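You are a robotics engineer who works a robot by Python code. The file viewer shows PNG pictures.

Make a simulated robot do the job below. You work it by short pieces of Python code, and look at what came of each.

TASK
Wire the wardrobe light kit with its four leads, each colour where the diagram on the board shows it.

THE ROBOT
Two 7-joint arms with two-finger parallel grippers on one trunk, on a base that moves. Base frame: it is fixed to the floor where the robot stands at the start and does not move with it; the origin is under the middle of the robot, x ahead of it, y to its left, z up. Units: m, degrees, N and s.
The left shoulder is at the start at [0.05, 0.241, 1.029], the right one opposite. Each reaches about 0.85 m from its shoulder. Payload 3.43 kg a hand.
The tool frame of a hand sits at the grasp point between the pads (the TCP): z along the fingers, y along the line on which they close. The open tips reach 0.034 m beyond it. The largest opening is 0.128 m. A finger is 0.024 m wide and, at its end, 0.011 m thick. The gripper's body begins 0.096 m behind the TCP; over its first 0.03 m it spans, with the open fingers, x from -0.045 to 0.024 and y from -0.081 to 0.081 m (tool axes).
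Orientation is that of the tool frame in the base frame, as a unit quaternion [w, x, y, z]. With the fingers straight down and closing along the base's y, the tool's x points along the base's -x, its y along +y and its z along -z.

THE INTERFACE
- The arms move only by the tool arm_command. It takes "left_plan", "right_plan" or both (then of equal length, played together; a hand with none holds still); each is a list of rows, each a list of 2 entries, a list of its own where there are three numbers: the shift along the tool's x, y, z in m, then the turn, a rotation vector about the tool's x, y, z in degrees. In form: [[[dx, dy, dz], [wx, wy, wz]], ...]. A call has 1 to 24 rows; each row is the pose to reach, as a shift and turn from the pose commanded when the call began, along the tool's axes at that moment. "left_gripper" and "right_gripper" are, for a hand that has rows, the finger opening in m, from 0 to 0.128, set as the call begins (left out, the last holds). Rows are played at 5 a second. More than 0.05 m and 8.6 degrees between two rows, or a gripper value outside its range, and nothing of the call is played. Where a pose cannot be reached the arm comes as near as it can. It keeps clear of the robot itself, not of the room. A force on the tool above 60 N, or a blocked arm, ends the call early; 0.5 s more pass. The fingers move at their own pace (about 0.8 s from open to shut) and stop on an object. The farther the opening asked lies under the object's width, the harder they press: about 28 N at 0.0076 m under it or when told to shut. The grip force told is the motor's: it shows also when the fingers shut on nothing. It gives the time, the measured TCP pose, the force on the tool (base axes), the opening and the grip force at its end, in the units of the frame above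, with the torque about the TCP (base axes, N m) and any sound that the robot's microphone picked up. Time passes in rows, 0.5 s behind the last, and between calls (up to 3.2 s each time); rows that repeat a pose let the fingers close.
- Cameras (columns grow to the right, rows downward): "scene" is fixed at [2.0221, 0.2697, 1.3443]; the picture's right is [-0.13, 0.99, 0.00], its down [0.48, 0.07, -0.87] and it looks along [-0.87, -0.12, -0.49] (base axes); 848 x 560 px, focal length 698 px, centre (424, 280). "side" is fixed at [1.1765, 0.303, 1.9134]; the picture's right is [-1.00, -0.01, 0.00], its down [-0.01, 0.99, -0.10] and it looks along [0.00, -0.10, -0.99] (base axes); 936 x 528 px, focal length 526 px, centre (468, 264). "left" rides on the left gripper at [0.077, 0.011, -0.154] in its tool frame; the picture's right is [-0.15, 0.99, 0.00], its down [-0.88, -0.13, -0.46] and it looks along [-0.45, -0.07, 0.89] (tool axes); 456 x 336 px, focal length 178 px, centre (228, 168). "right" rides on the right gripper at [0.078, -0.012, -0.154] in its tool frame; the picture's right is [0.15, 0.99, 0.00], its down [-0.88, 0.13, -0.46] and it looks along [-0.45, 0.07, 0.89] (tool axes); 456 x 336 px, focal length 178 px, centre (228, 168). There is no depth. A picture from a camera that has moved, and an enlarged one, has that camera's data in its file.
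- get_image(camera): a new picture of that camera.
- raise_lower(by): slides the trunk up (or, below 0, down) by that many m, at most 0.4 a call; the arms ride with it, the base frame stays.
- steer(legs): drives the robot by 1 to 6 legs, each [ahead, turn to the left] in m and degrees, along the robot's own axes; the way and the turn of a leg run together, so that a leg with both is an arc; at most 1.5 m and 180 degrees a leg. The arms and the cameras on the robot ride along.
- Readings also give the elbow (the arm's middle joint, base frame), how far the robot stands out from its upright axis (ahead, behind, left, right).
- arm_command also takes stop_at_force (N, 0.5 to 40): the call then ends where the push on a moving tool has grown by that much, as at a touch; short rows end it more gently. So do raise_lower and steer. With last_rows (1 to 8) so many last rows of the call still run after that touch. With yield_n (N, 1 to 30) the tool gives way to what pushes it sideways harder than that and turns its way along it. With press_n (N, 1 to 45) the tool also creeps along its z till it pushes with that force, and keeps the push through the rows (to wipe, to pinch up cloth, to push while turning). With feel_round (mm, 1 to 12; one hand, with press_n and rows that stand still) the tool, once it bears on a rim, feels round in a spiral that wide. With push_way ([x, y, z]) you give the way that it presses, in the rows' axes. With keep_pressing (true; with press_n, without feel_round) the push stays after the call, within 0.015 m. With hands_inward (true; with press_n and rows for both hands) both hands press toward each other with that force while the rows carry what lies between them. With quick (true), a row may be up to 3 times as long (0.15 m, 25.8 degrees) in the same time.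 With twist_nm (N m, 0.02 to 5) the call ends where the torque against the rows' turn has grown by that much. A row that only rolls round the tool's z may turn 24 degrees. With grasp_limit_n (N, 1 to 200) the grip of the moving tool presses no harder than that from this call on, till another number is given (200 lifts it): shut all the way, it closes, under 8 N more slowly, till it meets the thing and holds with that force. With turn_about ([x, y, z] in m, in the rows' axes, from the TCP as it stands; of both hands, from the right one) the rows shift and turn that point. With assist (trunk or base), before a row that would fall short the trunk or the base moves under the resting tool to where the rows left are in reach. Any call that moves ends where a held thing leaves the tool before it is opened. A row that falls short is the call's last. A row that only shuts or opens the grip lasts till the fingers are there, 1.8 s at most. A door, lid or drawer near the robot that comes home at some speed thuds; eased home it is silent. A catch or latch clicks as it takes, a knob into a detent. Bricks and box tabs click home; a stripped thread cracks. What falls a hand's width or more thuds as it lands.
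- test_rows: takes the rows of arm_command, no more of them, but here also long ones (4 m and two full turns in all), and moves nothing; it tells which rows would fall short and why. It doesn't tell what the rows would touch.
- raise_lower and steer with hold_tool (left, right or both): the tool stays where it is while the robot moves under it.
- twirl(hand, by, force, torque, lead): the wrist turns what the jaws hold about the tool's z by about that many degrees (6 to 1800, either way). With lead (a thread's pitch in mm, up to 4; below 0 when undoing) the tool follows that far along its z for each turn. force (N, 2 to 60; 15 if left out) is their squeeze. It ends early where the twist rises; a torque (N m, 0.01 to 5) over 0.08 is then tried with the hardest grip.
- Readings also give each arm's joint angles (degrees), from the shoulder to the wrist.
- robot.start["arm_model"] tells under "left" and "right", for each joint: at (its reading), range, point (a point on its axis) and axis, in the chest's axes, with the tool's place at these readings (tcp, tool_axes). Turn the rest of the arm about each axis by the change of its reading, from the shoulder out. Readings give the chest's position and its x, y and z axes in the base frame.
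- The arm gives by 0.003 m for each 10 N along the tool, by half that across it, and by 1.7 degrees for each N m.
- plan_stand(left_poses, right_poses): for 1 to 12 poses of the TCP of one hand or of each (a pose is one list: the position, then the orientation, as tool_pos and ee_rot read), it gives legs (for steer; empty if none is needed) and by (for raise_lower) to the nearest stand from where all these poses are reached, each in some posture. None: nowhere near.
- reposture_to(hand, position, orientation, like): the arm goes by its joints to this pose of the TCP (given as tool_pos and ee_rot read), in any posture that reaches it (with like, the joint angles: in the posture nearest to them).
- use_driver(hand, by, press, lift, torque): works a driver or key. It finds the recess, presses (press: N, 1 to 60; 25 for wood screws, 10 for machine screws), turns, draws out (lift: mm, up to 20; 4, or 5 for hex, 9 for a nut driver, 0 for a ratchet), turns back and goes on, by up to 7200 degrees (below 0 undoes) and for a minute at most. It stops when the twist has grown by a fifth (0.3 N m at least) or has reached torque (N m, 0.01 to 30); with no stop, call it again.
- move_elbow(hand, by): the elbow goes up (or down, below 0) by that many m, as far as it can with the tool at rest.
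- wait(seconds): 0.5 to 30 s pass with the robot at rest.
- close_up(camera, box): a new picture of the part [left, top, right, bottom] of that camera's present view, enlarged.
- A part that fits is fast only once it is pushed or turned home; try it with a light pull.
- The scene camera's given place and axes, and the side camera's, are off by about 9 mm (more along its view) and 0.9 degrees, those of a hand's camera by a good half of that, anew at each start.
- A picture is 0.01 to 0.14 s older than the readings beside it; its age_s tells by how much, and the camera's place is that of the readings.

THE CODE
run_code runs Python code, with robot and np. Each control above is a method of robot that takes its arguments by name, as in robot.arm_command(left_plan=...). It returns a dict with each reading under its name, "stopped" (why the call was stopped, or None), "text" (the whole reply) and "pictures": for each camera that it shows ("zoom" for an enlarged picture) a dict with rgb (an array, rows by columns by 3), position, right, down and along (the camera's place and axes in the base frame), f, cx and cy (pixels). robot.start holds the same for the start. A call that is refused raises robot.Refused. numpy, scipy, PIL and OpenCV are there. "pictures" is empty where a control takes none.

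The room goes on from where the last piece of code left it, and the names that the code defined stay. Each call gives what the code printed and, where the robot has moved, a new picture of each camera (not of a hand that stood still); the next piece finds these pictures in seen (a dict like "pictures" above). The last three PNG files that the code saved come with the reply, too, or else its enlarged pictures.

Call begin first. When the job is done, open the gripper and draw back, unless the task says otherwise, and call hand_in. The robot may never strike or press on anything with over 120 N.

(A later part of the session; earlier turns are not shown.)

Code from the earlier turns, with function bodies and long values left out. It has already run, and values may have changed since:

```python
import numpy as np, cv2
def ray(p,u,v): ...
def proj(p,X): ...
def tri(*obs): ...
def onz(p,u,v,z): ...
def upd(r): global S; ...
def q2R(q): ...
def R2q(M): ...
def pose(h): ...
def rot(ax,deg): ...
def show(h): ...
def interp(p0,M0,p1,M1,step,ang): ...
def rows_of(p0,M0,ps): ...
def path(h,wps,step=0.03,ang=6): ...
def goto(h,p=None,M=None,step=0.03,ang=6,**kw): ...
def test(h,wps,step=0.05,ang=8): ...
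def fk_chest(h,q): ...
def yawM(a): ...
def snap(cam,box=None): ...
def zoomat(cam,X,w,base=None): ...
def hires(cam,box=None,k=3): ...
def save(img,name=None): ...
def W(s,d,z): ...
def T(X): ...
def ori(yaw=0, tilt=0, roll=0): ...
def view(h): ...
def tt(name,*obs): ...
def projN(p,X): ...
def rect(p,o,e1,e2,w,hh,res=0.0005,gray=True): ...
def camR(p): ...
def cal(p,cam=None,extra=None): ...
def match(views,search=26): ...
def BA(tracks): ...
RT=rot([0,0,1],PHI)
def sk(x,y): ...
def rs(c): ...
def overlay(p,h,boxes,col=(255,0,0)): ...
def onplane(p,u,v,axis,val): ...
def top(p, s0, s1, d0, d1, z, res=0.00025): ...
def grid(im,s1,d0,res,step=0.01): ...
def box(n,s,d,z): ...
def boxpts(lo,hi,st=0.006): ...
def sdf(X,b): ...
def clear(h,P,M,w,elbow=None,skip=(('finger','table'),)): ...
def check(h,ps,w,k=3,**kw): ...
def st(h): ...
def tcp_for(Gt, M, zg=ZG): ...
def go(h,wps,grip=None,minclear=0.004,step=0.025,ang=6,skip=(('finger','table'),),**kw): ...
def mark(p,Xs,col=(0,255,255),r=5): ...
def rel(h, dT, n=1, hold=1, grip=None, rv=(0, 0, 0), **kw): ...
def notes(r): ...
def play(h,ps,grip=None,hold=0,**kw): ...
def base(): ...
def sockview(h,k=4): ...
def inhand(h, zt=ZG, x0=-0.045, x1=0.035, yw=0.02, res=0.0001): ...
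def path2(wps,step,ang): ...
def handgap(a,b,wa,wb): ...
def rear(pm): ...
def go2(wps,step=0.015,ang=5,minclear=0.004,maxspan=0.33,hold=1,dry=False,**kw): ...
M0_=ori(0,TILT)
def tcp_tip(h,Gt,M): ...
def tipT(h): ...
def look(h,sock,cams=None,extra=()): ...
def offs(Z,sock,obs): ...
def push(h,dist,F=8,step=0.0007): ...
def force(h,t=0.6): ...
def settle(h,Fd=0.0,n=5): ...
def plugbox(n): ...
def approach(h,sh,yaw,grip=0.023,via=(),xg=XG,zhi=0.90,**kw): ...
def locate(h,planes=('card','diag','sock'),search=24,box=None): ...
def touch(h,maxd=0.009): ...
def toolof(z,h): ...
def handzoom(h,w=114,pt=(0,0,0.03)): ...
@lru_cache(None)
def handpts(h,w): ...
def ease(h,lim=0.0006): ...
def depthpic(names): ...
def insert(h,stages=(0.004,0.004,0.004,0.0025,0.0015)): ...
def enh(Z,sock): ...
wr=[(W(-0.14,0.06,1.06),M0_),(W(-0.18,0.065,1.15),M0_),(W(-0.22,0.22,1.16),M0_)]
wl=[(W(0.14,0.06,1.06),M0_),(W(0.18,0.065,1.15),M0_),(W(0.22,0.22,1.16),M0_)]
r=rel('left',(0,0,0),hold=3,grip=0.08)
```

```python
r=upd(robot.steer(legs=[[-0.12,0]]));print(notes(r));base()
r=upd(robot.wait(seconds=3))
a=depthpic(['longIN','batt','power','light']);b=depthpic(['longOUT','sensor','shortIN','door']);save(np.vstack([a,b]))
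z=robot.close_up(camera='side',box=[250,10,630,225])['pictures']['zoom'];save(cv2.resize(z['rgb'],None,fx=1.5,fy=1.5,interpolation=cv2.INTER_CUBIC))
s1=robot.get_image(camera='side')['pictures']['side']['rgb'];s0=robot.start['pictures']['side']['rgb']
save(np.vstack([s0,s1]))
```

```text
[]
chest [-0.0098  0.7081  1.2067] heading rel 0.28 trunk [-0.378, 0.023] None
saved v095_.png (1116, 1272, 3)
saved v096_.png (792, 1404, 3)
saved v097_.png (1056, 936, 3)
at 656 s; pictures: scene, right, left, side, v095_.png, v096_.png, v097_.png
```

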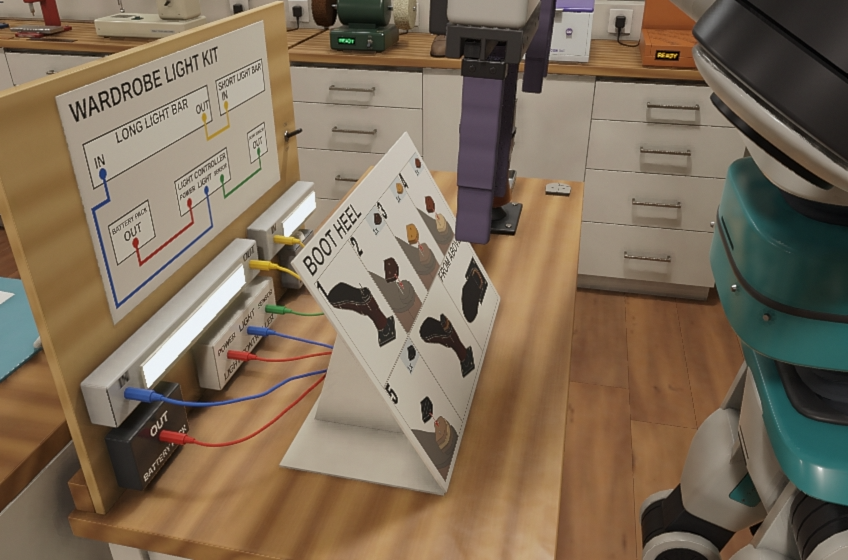

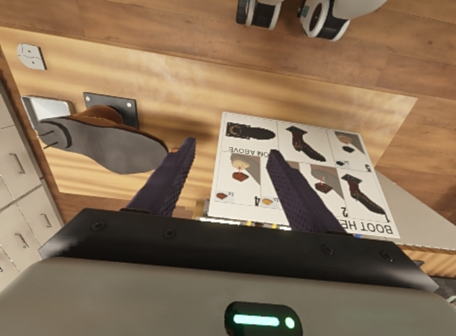

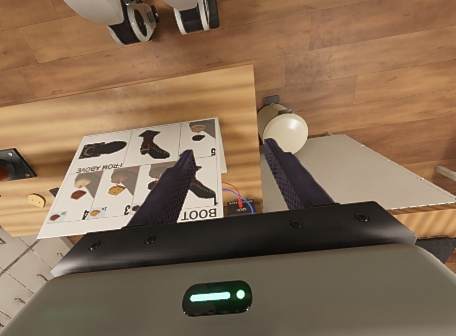

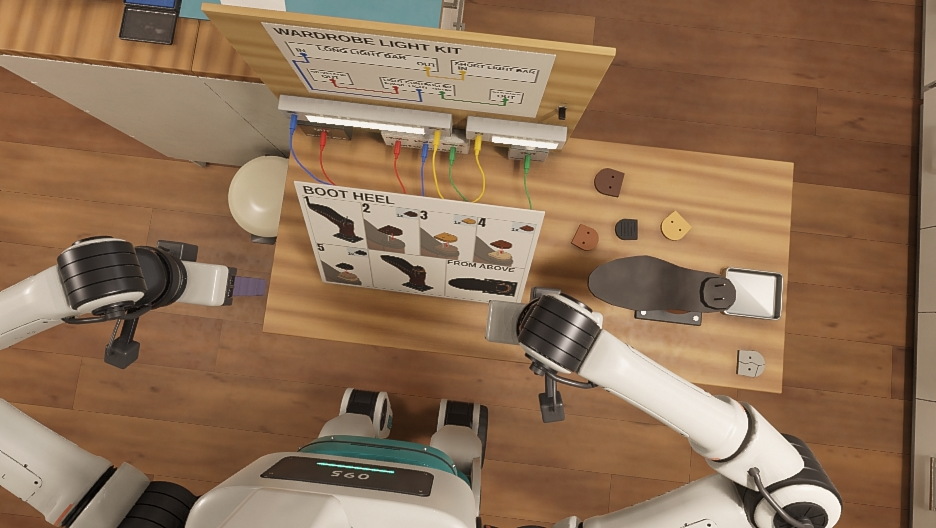

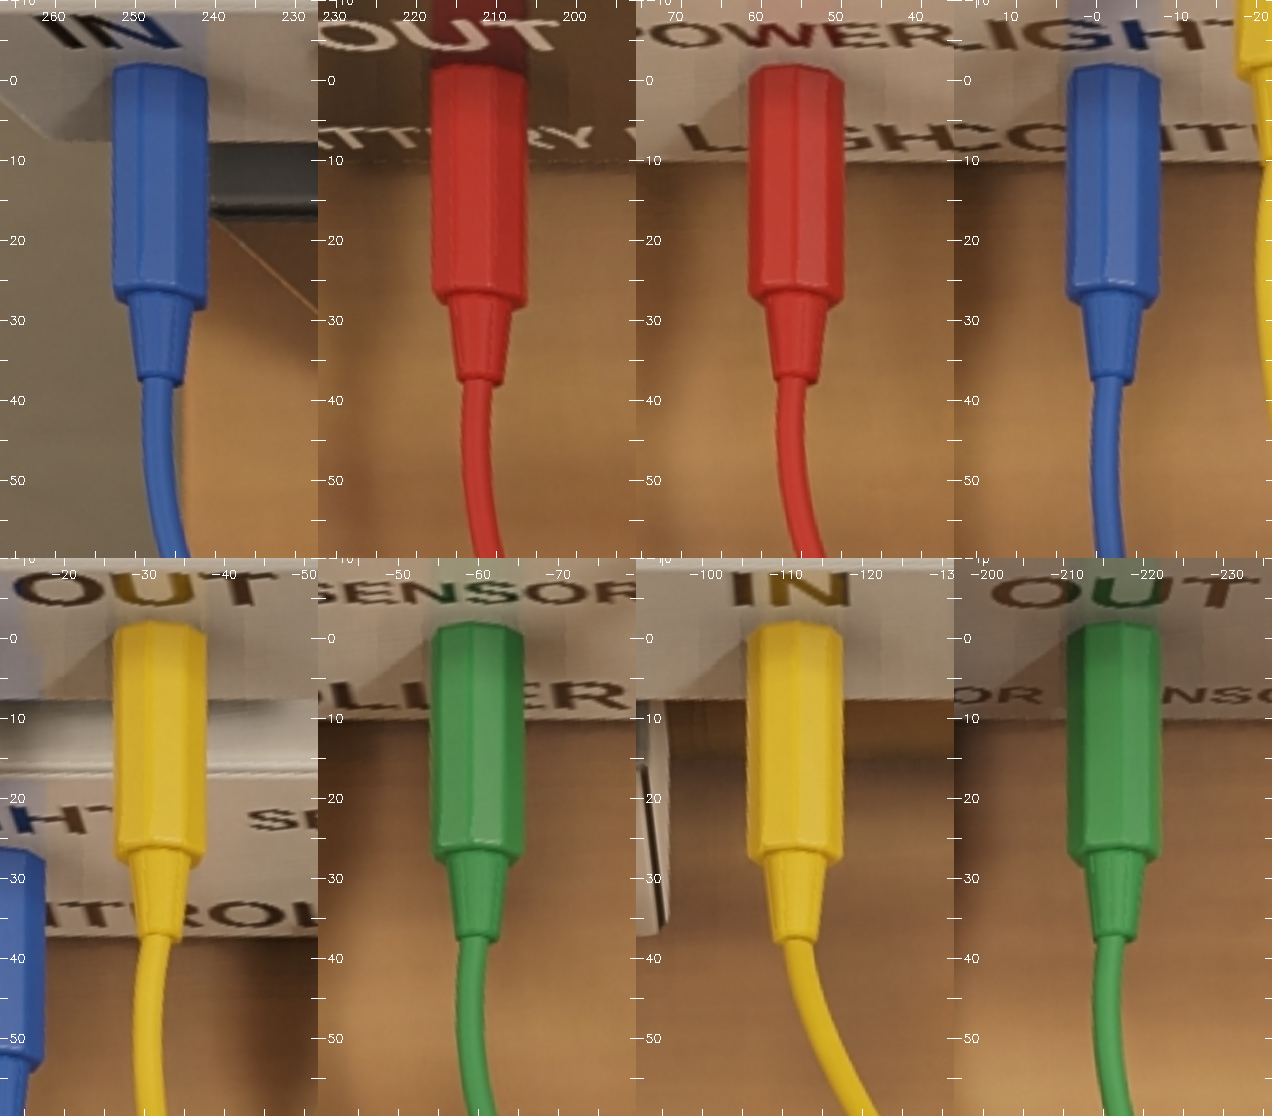

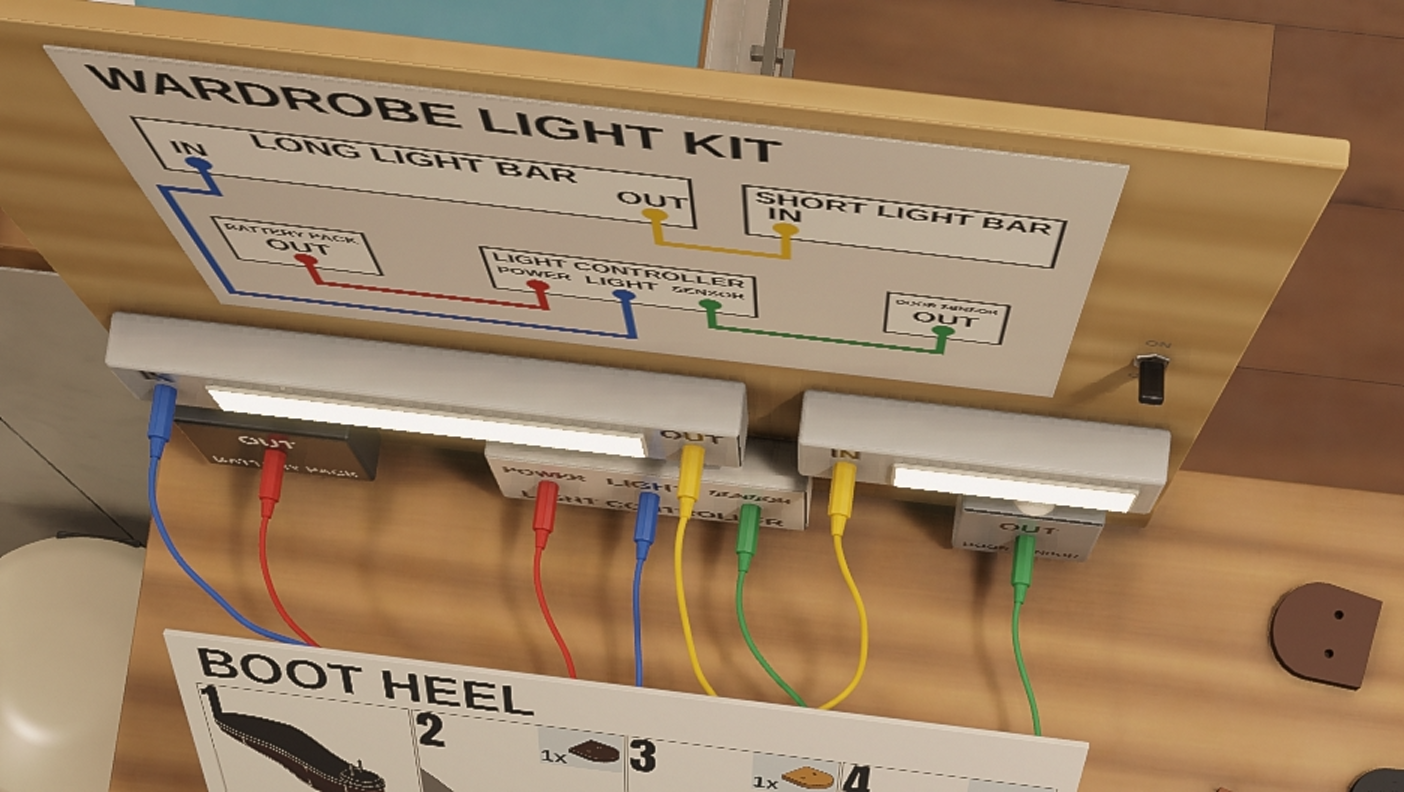

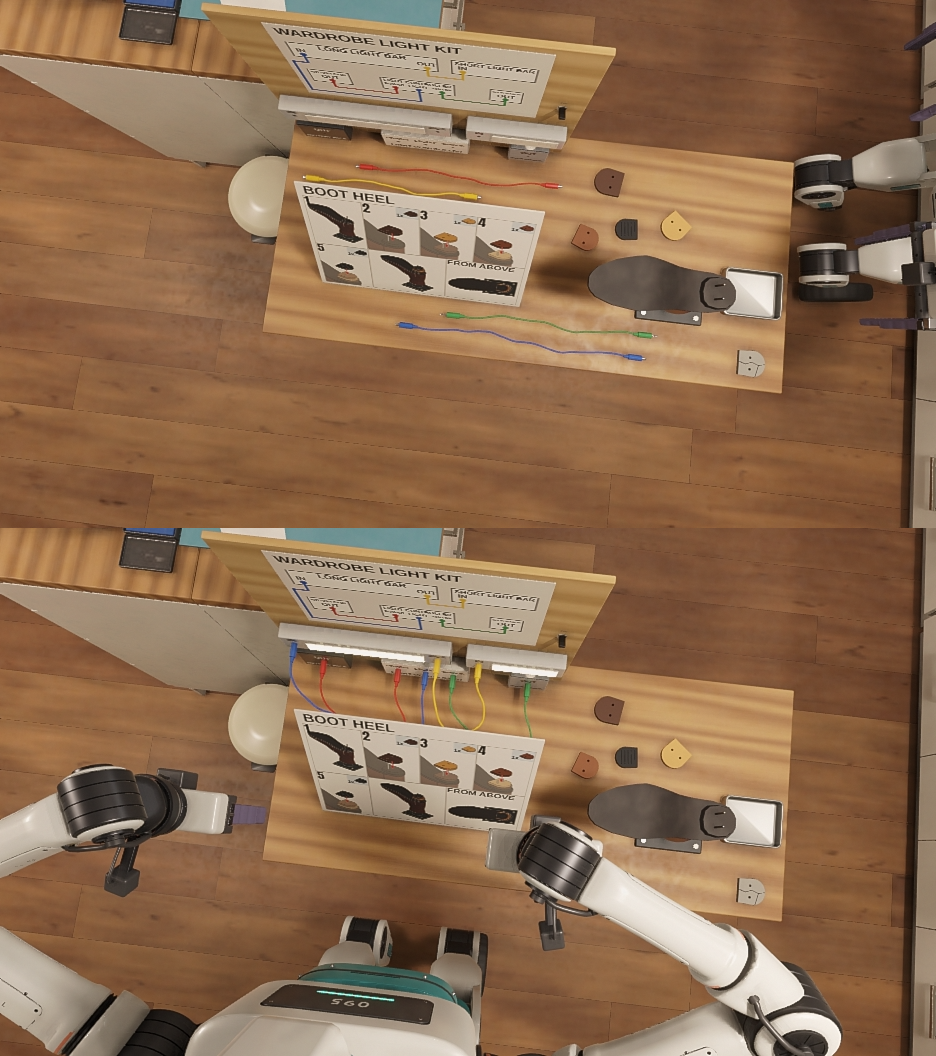

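Request:
hand_in()

```text
Handed in.
```

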